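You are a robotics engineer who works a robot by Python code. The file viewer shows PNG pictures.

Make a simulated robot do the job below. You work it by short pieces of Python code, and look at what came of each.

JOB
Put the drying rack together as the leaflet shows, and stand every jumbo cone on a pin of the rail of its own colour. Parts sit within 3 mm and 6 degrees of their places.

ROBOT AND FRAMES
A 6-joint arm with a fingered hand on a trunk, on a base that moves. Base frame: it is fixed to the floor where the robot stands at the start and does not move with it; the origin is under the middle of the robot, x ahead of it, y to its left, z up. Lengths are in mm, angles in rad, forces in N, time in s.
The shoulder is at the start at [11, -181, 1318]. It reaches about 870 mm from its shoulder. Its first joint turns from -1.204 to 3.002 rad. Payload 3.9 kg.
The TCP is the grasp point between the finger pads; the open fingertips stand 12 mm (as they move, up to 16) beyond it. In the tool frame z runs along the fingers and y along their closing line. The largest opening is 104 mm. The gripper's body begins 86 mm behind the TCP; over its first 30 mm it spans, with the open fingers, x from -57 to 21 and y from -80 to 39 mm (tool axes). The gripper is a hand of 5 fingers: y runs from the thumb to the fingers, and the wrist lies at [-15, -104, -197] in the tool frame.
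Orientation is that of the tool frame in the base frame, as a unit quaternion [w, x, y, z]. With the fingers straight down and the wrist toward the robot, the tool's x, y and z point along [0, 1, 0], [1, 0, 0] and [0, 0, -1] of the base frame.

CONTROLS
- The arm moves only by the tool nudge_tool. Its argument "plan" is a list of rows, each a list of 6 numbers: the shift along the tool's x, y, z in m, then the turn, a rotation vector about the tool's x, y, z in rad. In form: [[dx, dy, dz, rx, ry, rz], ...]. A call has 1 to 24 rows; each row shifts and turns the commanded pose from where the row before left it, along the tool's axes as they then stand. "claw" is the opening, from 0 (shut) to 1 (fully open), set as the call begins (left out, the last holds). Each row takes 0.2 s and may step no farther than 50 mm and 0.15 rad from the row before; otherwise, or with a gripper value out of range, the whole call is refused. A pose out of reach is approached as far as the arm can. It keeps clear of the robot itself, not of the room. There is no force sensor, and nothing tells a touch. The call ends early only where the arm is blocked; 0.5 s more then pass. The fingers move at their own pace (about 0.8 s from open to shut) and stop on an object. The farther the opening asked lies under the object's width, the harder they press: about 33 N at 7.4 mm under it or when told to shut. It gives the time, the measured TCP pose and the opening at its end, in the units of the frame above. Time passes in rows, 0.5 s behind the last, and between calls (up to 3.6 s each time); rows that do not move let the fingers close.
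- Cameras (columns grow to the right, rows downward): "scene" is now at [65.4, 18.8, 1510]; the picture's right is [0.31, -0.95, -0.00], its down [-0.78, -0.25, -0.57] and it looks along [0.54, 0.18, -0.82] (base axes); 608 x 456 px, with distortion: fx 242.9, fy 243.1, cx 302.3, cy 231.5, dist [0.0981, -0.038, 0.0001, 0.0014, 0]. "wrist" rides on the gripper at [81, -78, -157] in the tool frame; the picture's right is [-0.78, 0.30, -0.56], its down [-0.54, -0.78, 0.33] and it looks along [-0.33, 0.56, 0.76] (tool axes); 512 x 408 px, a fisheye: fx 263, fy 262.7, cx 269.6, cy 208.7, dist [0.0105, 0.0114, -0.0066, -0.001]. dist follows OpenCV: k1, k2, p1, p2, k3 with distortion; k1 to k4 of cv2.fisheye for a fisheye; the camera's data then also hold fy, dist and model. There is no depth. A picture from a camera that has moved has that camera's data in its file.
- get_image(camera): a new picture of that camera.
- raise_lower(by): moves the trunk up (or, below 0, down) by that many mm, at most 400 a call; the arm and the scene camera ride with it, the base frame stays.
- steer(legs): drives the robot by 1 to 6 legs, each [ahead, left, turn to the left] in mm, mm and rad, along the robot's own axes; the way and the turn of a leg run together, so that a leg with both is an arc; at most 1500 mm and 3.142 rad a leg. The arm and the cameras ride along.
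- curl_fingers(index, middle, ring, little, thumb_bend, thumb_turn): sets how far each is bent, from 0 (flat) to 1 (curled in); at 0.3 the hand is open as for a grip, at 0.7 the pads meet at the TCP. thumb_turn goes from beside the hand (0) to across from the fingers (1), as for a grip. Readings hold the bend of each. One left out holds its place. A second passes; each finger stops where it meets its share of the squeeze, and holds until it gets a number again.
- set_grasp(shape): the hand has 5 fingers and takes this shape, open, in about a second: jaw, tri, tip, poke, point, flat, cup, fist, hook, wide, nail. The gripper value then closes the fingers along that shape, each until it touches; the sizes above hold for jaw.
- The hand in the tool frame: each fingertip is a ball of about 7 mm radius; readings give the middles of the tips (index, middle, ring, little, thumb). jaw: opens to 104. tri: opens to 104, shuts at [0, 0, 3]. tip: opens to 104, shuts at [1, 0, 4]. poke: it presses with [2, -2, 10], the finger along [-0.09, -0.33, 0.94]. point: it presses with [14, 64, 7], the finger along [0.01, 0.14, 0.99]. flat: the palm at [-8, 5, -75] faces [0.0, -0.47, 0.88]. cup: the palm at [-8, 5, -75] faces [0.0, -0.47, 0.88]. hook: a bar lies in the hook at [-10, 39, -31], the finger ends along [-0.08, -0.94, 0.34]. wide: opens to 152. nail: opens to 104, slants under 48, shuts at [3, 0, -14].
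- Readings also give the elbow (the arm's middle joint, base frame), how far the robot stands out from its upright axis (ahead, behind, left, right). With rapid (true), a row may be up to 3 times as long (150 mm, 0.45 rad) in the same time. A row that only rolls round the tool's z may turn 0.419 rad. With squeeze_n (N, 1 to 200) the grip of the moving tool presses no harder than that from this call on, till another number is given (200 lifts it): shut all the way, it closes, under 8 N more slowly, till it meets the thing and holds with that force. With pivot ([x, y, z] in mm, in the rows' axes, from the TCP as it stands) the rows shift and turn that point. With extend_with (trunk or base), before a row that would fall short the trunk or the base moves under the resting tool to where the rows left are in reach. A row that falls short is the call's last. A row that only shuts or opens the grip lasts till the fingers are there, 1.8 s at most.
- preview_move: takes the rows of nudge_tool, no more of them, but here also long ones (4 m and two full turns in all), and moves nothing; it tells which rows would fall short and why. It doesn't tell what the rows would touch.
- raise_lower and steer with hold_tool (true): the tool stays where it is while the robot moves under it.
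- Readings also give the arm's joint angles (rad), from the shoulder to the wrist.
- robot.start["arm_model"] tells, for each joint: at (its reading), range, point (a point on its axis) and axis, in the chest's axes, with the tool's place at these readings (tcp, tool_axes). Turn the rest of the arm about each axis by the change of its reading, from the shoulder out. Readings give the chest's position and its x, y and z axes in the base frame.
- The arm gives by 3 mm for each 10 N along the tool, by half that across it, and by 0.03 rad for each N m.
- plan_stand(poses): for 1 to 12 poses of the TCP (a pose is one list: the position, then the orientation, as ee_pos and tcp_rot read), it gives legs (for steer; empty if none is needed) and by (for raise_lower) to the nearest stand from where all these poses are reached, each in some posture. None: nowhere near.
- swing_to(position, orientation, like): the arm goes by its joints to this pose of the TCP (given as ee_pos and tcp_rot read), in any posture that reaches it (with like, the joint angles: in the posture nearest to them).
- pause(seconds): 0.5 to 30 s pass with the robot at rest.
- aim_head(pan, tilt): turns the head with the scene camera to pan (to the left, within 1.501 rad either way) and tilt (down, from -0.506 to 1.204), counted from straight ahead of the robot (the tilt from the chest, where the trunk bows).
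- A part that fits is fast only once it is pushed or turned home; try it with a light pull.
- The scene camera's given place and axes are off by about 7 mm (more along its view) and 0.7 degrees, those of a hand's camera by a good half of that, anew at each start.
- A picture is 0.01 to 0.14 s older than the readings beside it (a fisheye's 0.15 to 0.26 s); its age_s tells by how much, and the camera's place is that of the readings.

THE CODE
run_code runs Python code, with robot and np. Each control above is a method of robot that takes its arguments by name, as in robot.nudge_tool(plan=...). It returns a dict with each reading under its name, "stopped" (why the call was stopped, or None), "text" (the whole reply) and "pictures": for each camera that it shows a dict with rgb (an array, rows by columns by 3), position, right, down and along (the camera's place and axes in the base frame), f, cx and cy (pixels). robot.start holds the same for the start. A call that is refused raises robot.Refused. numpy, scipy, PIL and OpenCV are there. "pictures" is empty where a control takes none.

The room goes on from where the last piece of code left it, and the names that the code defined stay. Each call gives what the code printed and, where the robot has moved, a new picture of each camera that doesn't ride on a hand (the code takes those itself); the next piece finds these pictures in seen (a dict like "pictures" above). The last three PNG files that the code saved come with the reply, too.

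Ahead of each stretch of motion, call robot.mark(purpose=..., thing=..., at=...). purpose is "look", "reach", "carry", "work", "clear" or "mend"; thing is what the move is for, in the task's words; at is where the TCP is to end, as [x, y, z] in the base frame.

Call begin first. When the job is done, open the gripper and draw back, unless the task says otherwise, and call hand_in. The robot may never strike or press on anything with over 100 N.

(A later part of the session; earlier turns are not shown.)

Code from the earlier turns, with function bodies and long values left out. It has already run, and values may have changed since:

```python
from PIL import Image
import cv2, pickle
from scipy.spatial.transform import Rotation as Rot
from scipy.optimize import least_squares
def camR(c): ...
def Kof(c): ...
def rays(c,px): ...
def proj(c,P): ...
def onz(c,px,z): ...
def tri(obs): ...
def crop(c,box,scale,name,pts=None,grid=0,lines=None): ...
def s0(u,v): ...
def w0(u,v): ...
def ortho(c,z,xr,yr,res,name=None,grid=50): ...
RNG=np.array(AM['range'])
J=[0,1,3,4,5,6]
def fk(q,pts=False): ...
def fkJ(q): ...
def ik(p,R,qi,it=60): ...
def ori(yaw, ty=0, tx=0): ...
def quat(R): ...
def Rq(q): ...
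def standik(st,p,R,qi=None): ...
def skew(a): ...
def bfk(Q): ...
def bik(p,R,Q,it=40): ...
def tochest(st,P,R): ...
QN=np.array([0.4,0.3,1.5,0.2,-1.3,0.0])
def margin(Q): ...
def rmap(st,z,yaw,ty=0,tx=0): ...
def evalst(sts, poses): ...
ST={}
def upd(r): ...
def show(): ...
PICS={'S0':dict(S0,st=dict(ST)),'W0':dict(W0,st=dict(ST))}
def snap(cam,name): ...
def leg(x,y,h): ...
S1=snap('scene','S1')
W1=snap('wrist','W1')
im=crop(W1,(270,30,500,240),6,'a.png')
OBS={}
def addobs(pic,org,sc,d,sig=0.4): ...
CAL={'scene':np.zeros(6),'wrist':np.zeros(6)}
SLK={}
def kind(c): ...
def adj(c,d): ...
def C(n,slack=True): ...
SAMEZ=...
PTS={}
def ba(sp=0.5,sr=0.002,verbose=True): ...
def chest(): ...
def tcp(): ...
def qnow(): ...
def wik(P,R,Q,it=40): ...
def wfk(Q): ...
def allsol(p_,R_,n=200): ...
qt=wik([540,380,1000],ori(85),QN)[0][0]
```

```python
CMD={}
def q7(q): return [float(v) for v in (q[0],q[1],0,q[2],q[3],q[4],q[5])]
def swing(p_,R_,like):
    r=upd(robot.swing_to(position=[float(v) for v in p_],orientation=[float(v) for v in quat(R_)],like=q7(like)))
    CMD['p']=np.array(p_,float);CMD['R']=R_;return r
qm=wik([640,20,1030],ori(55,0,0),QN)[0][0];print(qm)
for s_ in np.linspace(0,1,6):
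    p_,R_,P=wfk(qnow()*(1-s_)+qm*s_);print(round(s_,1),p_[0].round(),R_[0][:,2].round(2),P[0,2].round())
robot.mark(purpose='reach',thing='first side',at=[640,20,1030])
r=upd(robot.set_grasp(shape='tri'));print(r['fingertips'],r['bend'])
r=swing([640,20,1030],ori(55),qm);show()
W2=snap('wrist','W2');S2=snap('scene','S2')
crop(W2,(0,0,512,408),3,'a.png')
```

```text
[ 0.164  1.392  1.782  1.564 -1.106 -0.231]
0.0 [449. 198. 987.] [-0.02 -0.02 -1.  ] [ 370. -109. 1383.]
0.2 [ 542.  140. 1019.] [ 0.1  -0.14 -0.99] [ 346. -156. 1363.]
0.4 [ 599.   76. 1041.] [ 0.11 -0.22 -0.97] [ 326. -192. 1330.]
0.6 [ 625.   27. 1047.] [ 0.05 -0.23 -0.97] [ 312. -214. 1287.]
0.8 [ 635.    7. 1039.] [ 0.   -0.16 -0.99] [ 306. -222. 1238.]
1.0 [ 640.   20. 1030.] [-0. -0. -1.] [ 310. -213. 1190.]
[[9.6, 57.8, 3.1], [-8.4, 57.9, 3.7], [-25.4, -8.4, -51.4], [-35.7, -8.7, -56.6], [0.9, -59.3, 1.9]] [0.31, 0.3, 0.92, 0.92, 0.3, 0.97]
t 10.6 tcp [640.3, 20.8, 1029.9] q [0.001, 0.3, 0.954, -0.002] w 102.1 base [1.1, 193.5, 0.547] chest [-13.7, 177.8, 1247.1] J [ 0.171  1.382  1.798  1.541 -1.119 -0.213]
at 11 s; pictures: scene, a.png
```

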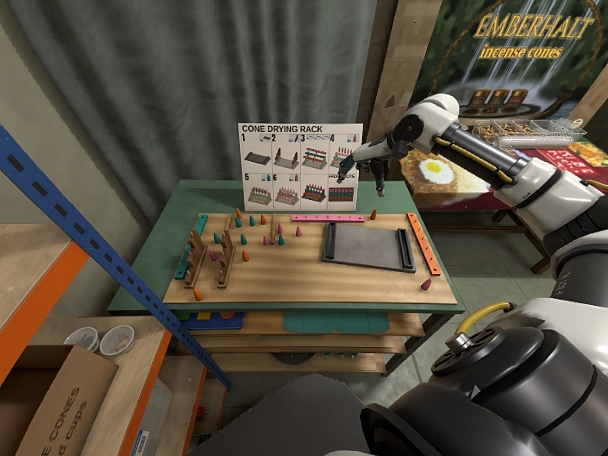

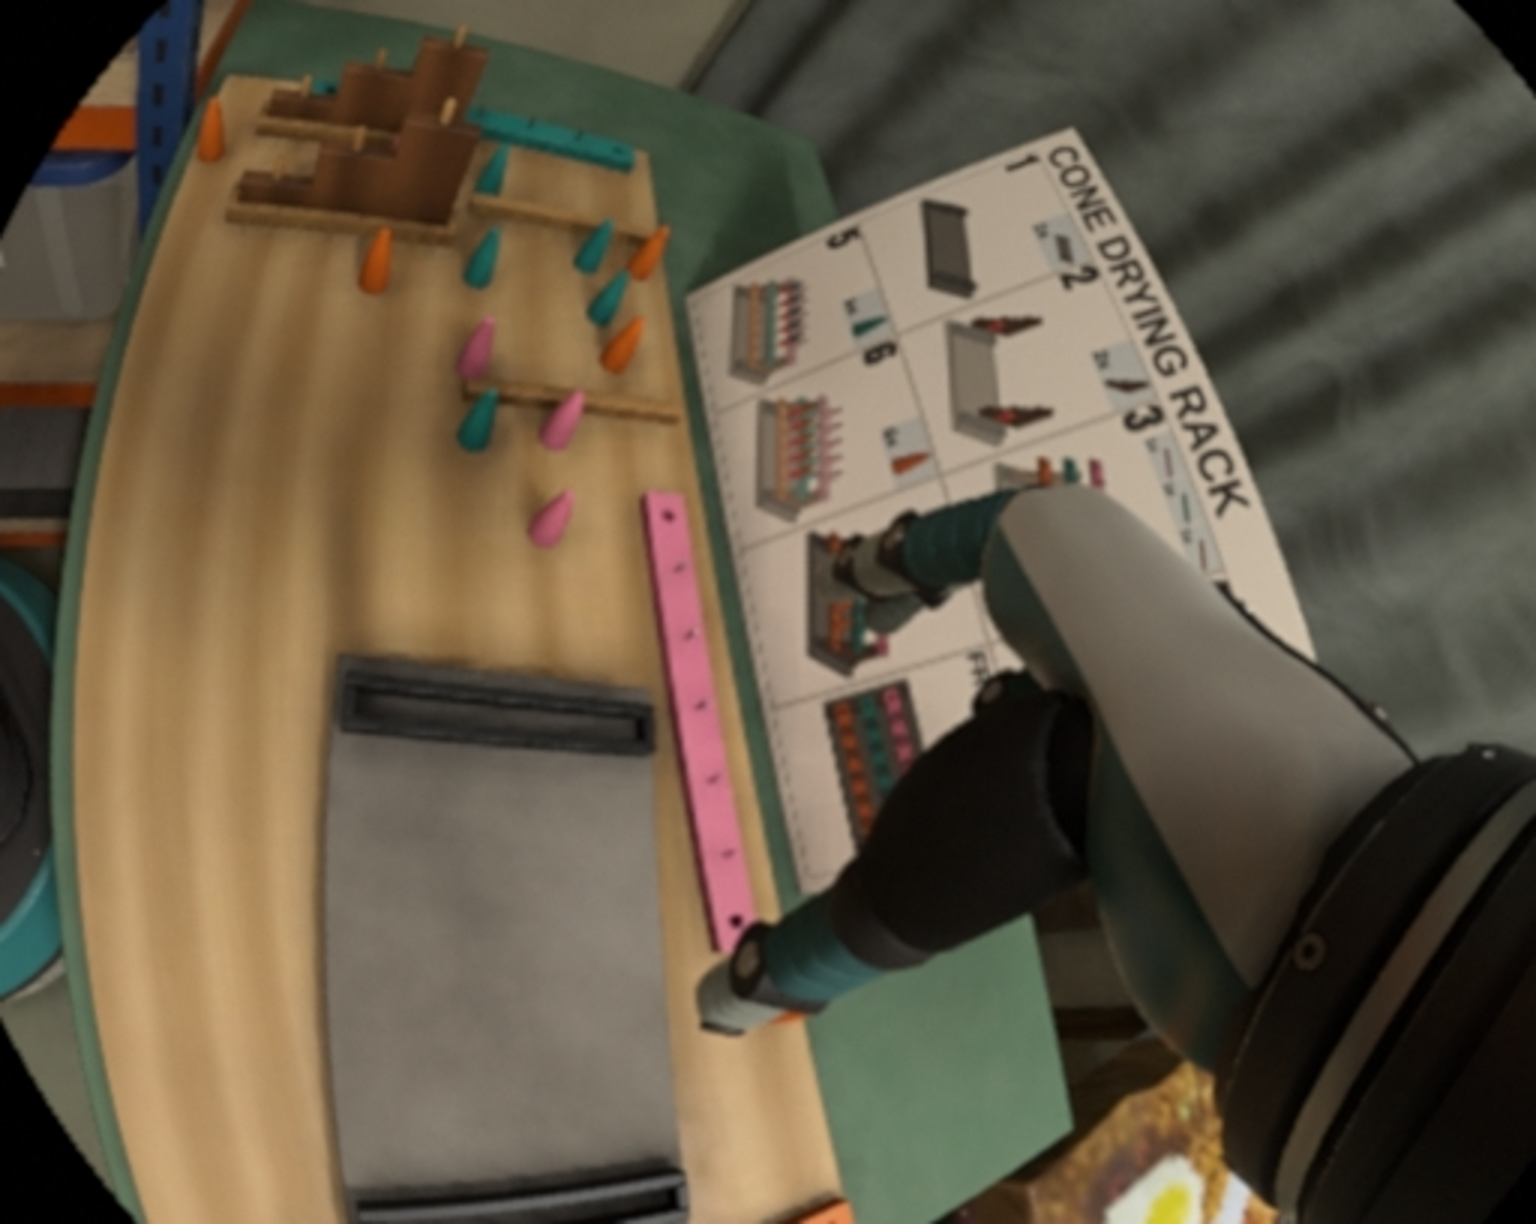

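```python
def pre(n,names=None):
    c=C(n);return {k:proj(c,v)[0] for k,v in PTS.items() if names is None or k in names}
def gam(c,g=0.6):
    o=dict(c);o['rgb']=(255*(c['rgb']/255.)**g).astype(np.uint8);return o
crop(gam(W2),(100,200,240,270),11,'a.png',grid=10)
crop(W2,(55,0,255,190),7,'b.png',grid=10,pts=list(pre('W2').values()))
crop(gam(S2),(285,200,465,310),8,'c.png',grid=10,pts=list(pre('S2').values()))
```

```text
at 11 s; pictures: a.png, b.png, c.png
```

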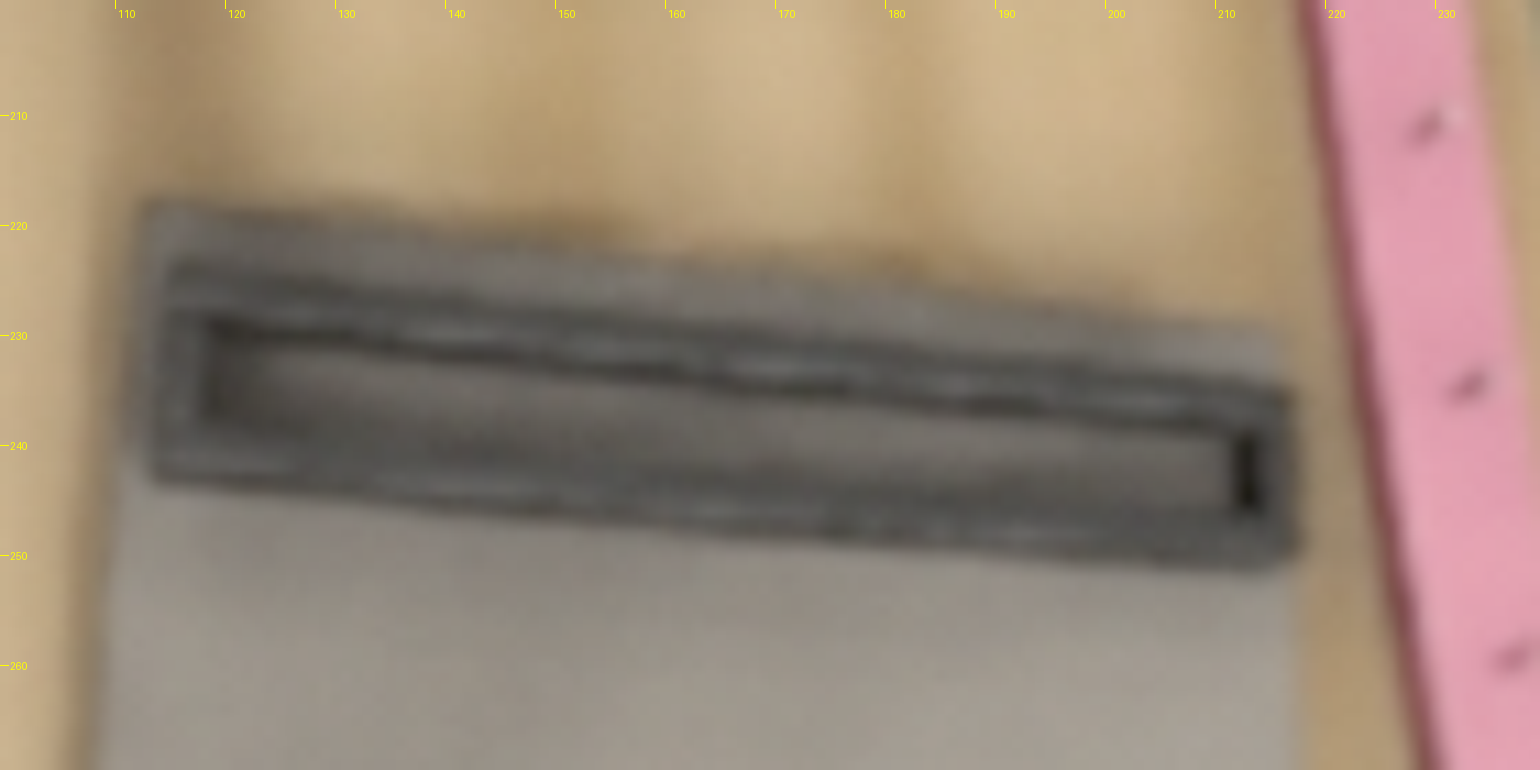

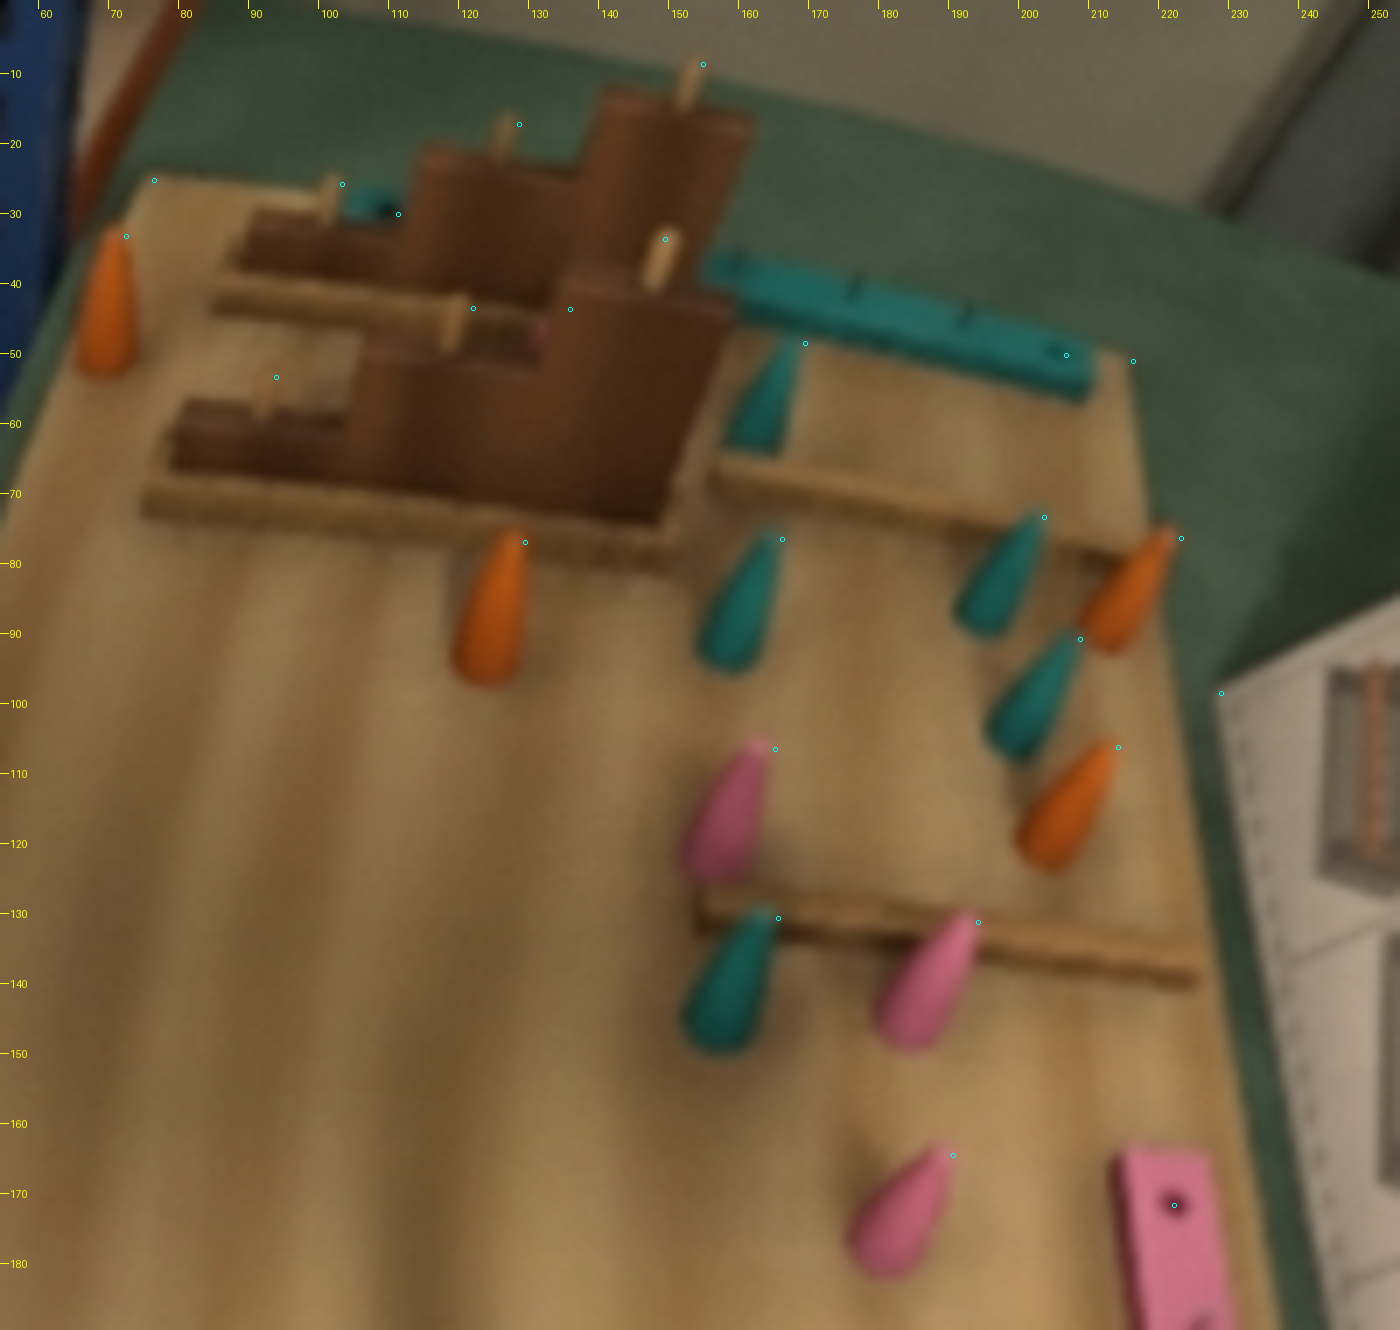

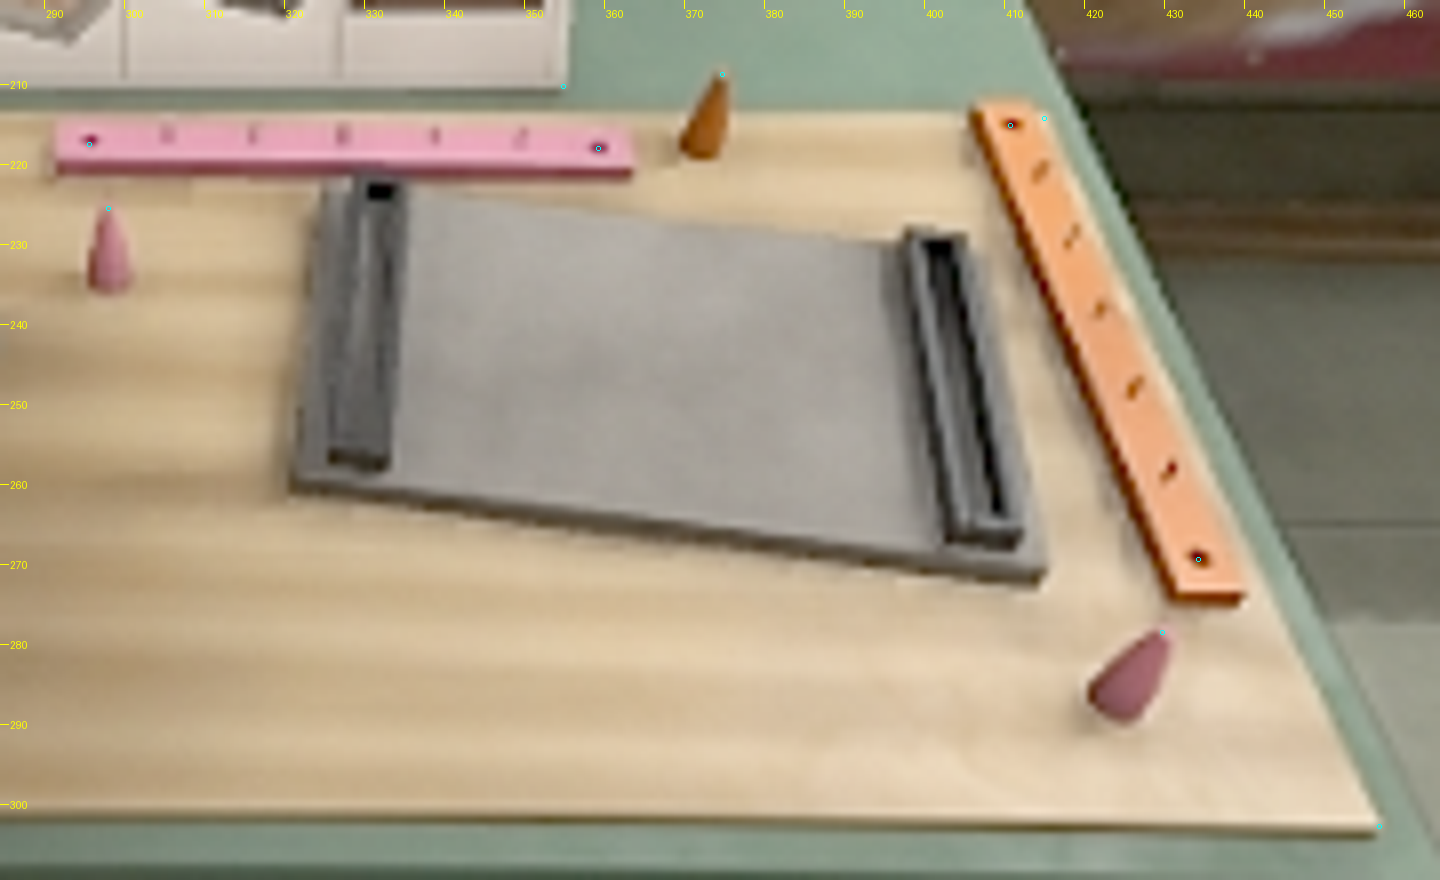

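```python
addobs('W2',(55,0),7,dict(o1=(117,230),o2=(517,537),t1=(793,342),t2=(773,535),t3=(1037,513),o3=(1170,530),t4=(1072,635),o4=(1108,742),p2=(760,743),t5=(767,911),p3=(968,915),p4=(943,1148),hPl=(1174,1204),hTn=(388,210),hTf=(1057,349),bFL=(146,175),bBL=(1128,357),lBL=(1214,690),B1=(333,180),B2=(509,119),B3=(695,62),A2=(457,303),A3=(668,233)))
addobs('W2',(0,0),3,dict(lTL=(1075,127),lBR=(802,893),hPr=(736,920),tBR=(1073,1128),tBL=(812,139)),0.5)
addobs('S2',(285,200),8,dict(hPl=(90,140),hPr=(599,147),hOf=(1011,124),hOn=(1199,558),o5=(722,74),p4=(108,207),p5=(1164,632),bFR=(1379,828),lBR=(566,88)),0.3)
del OBS[('S0','A2')]
ba()
for n in ('W0','W1','W2'):
    c=PICS[n];Rt=Rq(c['st']['tcp_rot']);pt=np.array(c['st']['ee_pos'])
    print(n,(c['position']-pt)@Rt,Rot.from_matrix(Rt.T@camR(c)).as_rotvec())
c=PICS['W2'];print((c['position']-CMD['p'])@CMD['R'],Rot.from_matrix(CMD['R'].T@camR(c)).as_rotvec())
```

```text
scene [ 2.4  0.4  9.5 -9.5 -0.7  1.9] [2.  2.3 2.8 2.6 2.7 2.5]
wrist [ 0.1  2.1 -4.9  2.7  5.7  8. ] [1.7 1.6 2.8 2.4 2.3 2.5]
S0 rms 0.22 [ 0.  -0.  -0.  -0.2 -0.1  0.9] []
S1 rms 0.16 [-0.   0.   0.  -0.2 -0.1 -0.2] []
S2 rms 0.07 [ 0.  -0.   0.  -0.2  0.1 -0.5] []
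W0 rms 0.42 [ 0.1 -0.1 -0.2  1.2 -0.6  2.7] []
W1 rms 0.27 [-0.1  0.1 -0.2 -0.1  0.9 -1.1] [('tBL', array([1.1, 0.4]))]
W2 rms 0.2 [-0.   0.1  0.4 -0.7  0.5 -0.2] []
A1 [482.5 405.5 857.5] [1.8 1.7 3.6]
A2 [528.7 406.  886.9] [1.8 1.7 3.4]
A3 [573.5 405.8 917.3] [1.9 1.8 3.4]
B1 [483.3 496.  857.5] [1.8 2.1 3.6]
B2 [529.4 496.4 886.9] [1.9 2.  3.4]
B3 [575.1 495.2 917.4] [1.9 2.  3.4]
bBL [764.5 554.9 811.5] [2.7 2.7 3.6]
bBR [ 756.4 -242.   811.5] [3.3 2.3 3.6]
bFL [415.3 555.6 811.6] [1.8 2.2 3.6]
bFR [ 411.3 -241.3  811.5] [2.  1.9 3.6]
hOf [ 739.  -217.2  824.2] [2.8 2.1 3.6]
hOn [ 509.  -214.1  824.2] [2.1 1.9 3.6]
hPl [729.5 197.7 824.1] [2.2 1.7 3.6]
hPr [725.4 -31.5 824.1] [2.3 1.7 3.6]
hTf [729.4 529.1 824.2] [2.4 2.4 3.6]
hTn [499.6 533.  824.2] [1.8 2.1 3.6]
lBL [778.1 391.3 810.5] [2.5 2.2 3.8]
lBR [778.9 -27.  810.6] [2.6 1.8 3.8]
lTL [ 929.9  391.6 1069.2] [3.1 2.5 3.5]
lTR [ 925.6  -27.2 1069.2] [3.6 2.2 3.5]
o1 [427.6 461.3 857. ] [1.6 1.7 3.4]
o2 [555.  355.1 856.9] [1.7 1.6 3.4]
o3 [742.  405.9 857. ] [2.2 2.  3.4]
o4 [712.2 315.8 857. ] [2.  1.8 3.4]
o5 [738.1 -81.3 857. ] [2.4 1.9 3.4]
p1 [557.2 452.2 857. ] [1.8 1.9 3.4]
p2 [619.3 297.  857. ] [1.7 1.6 3.4]
p3 [668.6 252.9 857. ] [1.8 1.7 3.4]
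p4 [657.2 189.7 857. ] [1.8 1.6 3.4]
p5 [ 457.8 -170.1  857. ] [1.8 1.7 3.4]
t1 [626.2 456.4 856.9] [1.9 1.9 3.4]
t2 [621.5 370.1 856.9] [1.8 1.7 3.4]
t3 [698.5 400.6 856.9] [2.  1.9 3.4]
t4 [705.3 353.4 856.9] [2.  1.8 3.4]
t5 [619.9 247.5 857. ] [1.7 1.6 3.4]
tBL [976.1 691.3 803.4] [4.2 4.  4.1]
tBR [ 971.5 -262.7  803.4] [4.1 2.7 4.1]
tFR [ 395.9 -258.6  803.4] [2.1 2.  4.1]
W0 [  82.848  -77.948 -158.046] [-0.676  0.674  2.504]
W1 [  82.161  -76.369 -155.721] [-0.673  0.674  2.509]
W2 [  81.154  -77.123 -157.506] [-0.672  0.67   2.507]
[  81.741  -75.913 -157.4  ] [-0.674  0.665  2.504]
at 11 s; pictures: none, as the robot has not moved
```

```python
from scipy.spatial.transform import Slerp
def traj(wps,v=45,acc=16,vend=6,blend=40,rv=0.14,start=None):
    p0,R0_=(CMD['p'],CMD['R']) if start is None else start
    Ps=[np.array(p0,float)]+[np.array(w_[0],float) for w_ in wps];Rs=[R0_]
    for w_ in wps: Rs.append(w_[1] if w_[1] is not None else Rs[-1])
    L=np.array([max(np.linalg.norm(Ps[i+1]-Ps[i]),Rot.from_matrix(Rs[i].T@Rs[i+1]).magnitude()*v/rv,1e-6) for i in range(len(wps))])
    S=np.r_[0,np.cumsum(L)];sl=Slerp(S,Rot.from_matrix(Rs));Ps=np.array(Ps)
    lin=lambda s_:np.array([np.interp(s_,S,Ps[:,k]) for k in range(3)])
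    def pos(s_):
        for i in range(1,len(S)-1):
            b=min(blend,L[i-1]*0.5,L[i]*0.5)
            if abs(s_-S[i])<b:
                t=(s_-S[i]+b)/(2*b);return (1-t)**2*lin(S[i]-b)+2*t*(1-t)*Ps[i]+t*t*lin(S[i]+b)
        return lin(s_)
    n=1
    while True:
        st=np.minimum(v,np.minimum(acc*(1+np.arange(n)),vend+acc*np.arange(n)[::-1]))
        if st.sum()>=S[-1]:break
        n+=1
    ss=np.minimum(np.cumsum(st)*S[-1]/st.sum(),S[-1])
    return [(pos(s_),sl(s_).as_matrix()) for s_ in ss]
def rows_of(tr,start=None):
    p_,R_=(CMD['p'],CMD['R']) if start is None else start;rows=[]
    for pn,Rn in tr:
        rows.append([float(v) for v in np.r_[R_.T@(pn-p_)/1000,Rot.from_matrix(R_.T@Rn).as_rotvec()]]);p_,R_=pn,Rn
    return rows
def check(tr,q=None,verbose=False):
    q=qnow() if q is None else q;mm=9;me=0;md=0;ez=1e4
    for p_,R_ in tr:
        Q,e=wik(p_,R_,q,20);md=max(md,np.abs(Q[0]-q).max());q=Q[0];mm=min(mm,margin(Q)[0]);me=max(me,e[0]);ez=min(ez,wfk(q)[2][0,2,2])
        if verbose:print(p_.round(),q.round(2),e.round(1))
    return dict(margin=round(float(mm),2),err=round(float(me),1),step=round(float(md),2),elbowz=round(float(ez)),q=q.round(2))
HIST=[]
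def run(tr,claw=None,sq=None,quiet=False,force=False):
    ck=check(tr)
    if ck['err']>3 and not force: raise Exception('unreachable '+str(ck))
    for i in range(0,len(tr),24):
        part=tr[i:i+24];kw={}
        if claw is not None and i==0:kw['claw']=float(claw)
        if sq is not None and i==0:kw['squeeze_n']=sq
        r=upd(robot.nudge_tool(plan=rows_of(part),**kw))
        if r['stopped']:
            print(r['text']);CMD['p'],CMD['R']=tcp();return r
        CMD['p'],CMD['R']=part[-1]
    p_,R_=tcp();dr=Rot.from_matrix(R_@CMD['R'].T).as_rotvec();HIST.append((CMD['p'].copy(),p_-CMD['p'],dr))
    if not quiet:print('t %.1f'%ST['time'],'rows',len(tr),'cmd',CMD['p'].round(1),'d',(p_-CMD['p']).round(1),'dr',(dr*1e3).round(0),'w',ST['grip_width'],'m',ck['margin'])
    return r
def go(wps,claw=None,sq=None,**kw): return run(traj(wps,**kw),claw,sq)
def grip(claw,sq=None):
    kw={} if sq is None else dict(squeeze_n=sq)
    r=upd(robot.nudge_tool(plan=[[0]*6],claw=float(claw),**kw));print('t %.1f'%ST['time'],'w',r['grip_width'],'tips',r['fingertips'],'d',(tcp()[0]-CMD['p']).round(1));return r
tr=traj([([568,405.7,965],ori(90))]);print(check(tr,verbose=True))
print(robot.preview_move(plan=rows_of(tr))['text'])
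```

```text
[ 637.   34. 1028.] [ 0.23  1.29  1.8   1.48 -1.2  -0.22] [0.]
[ 632.   63. 1023.] [ 0.33  1.13  1.82  1.36 -1.34 -0.23] [0.]
[ 624.  104. 1016.] [ 0.43  0.94  1.84  1.23 -1.49 -0.25] [0.]
[ 617.  144. 1009.] [ 0.5   0.76  1.84  1.11 -1.62 -0.3 ] [0.]
[ 609.  185. 1002.] [ 0.56  0.6   1.83  1.   -1.71 -0.36] [0.]
[602. 225. 995.] [ 0.61  0.44  1.79  0.89 -1.79 -0.43] [0.]
[594. 265. 989.] [ 0.66  0.3   1.74  0.78 -1.83 -0.51] [0.]
[587. 306. 982.] [ 0.7   0.17  1.67  0.68 -1.84 -0.59] [0.]
[579. 346. 975.] [ 0.75  0.06  1.58  0.59 -1.84 -0.67] [0.]
[573. 381. 969.] [ 0.78 -0.02  1.49  0.53 -1.81 -0.74] [0.]
[569. 400. 966.] [ 0.81 -0.06  1.44  0.5  -1.8  -0.77] [0.]
[568. 406. 965.] [ 0.81 -0.07  1.42  0.49 -1.79 -0.78] [0.]
{'margin': 0.16, 'err': 0.0, 'step': 0.19, 'elbowz': 1009, 'q': array([ 0.81, -0.07,  1.42,  0.49, -1.79, -0.78])}
every row is in reach
fingertips at the last pose, as now bent (base frame): [[559.0, 464.0, 962.0], [577.0, 465.0, 961.0], [593.0, 399.0, 1021.0], [604.0, 398.0, 1027.0], [568.0, 346.0, 963.0]]
at 11 s; pictures: scene
```

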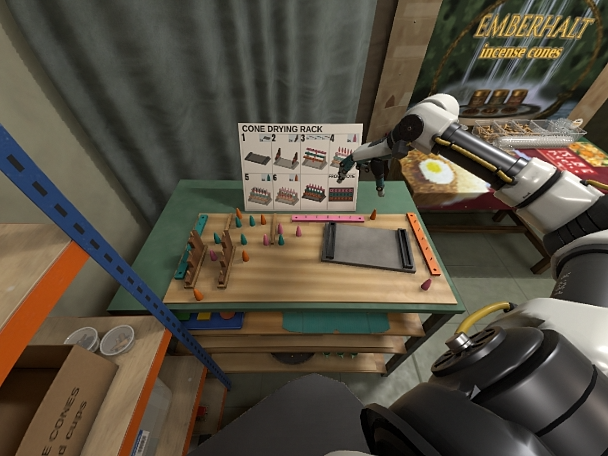

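```python
robot.mark(purpose='reach',thing='first side',at=[567,406,889])
go([([567,405.7,950],ori(90))],claw=0.42)
print(ST['fingertips'])
W3=snap('wrist','W3');S3=snap('scene','S3')
crop(W3,(0,0,512,408),3,'a.png',pts=list(pre('W3').values()))
crop(S3,(160,170,310,310),8,'b.png')
```

```text
t 13.5 rows 12 cmd [567.  405.7 950. ] d [1.6 0.4 1.5] dr [-4.  4. -2.] w 43.6 m 0.18
[[8.5, 28.1, 4.6], [-8.5, 28.2, 3.3], [-24.5, -7.1, -54.9], [-36.9, -7.5, -62.2], [0.6, -30.8, 3.1]]
at 14 s; pictures: scene, a.png, b.png
```

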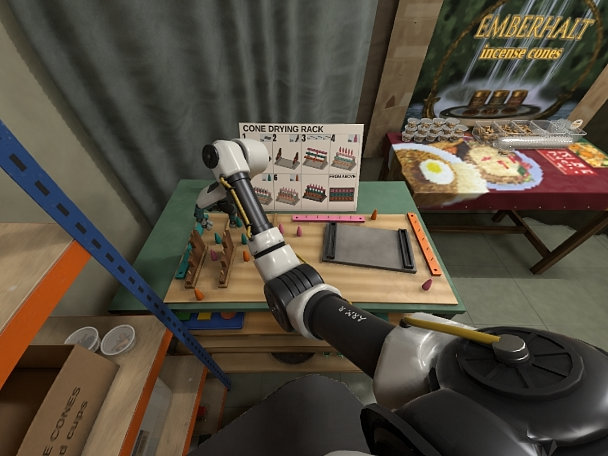

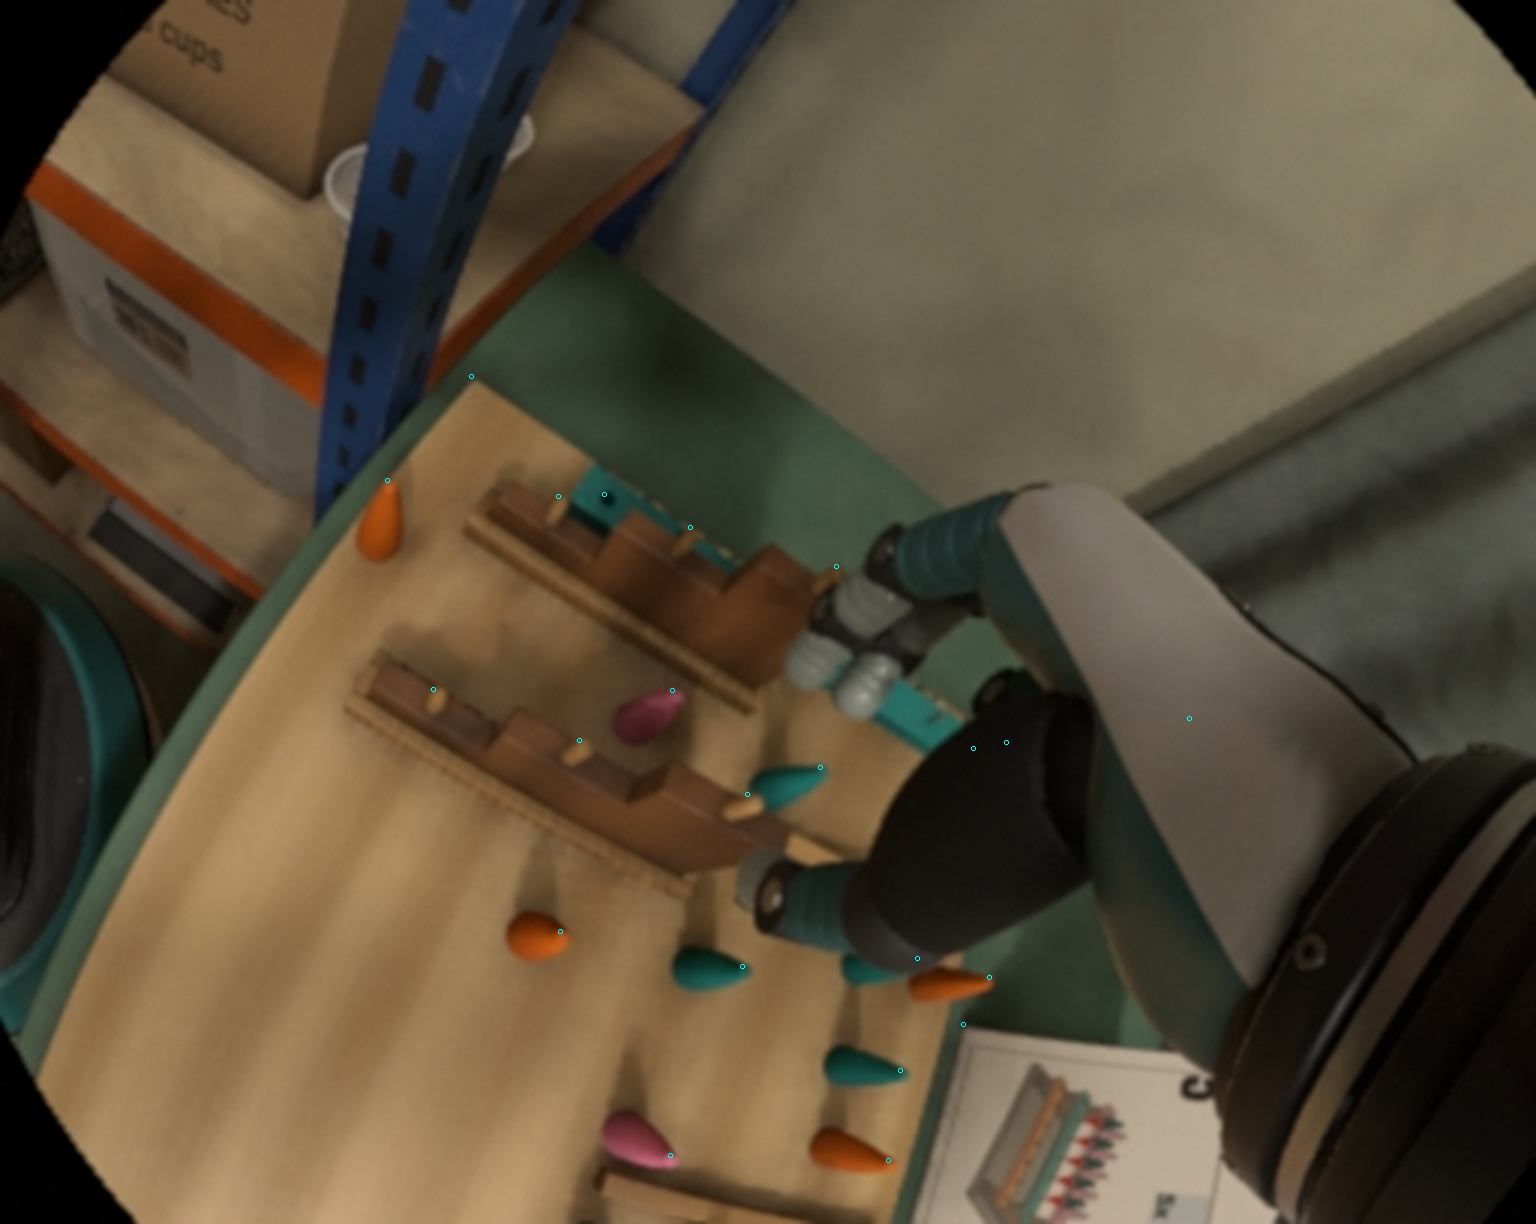

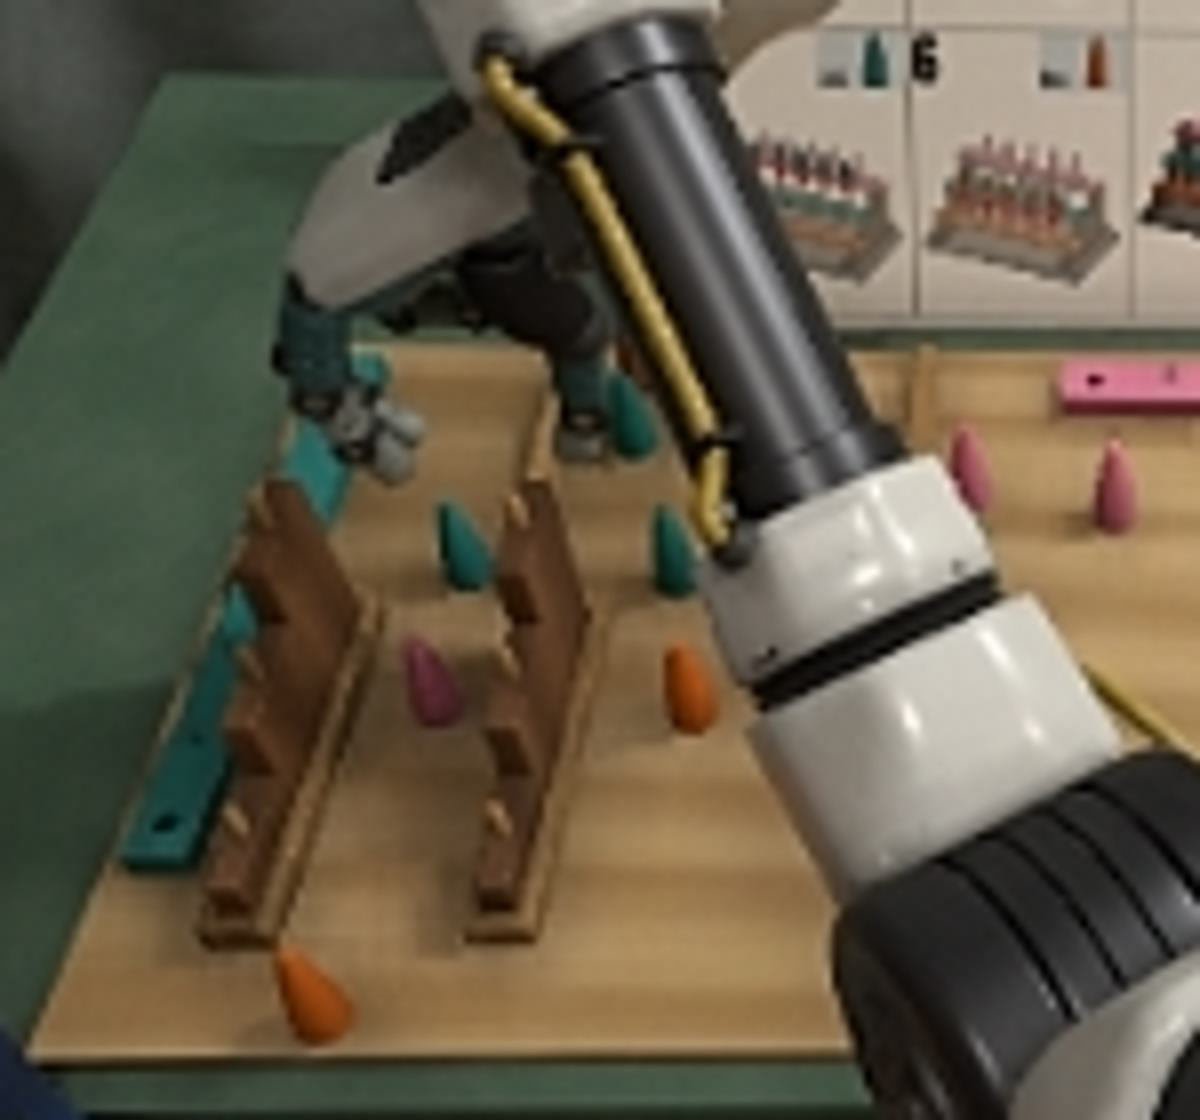

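```python
W3b=snap('wrist','W3b');print(W3b['position']-W3['position'],W3b['along']-W3['along'],np.abs(W3b['rgb'].astype(float)-W3['rgb']).mean())
print(cv2.phaseCorrelate(W3['rgb'][150:350,100:240,1].astype(float),W3b['rgb'][150:350,100:240,1].astype(float)))
crop(gam(W3,0.75),(105,145,295,335),8,'a.png',grid=10)
crop(gam(W3,0.75),(160,300,350,408),8,'b.png',grid=10)
```

```text
[0. 0. 0.] [0. 0. 0.] 3.0805951286764706
((0.00947196161862962, 0.015675277520443842), 1.0027222707957129)
at 14 s; pictures: a.png, b.png
```

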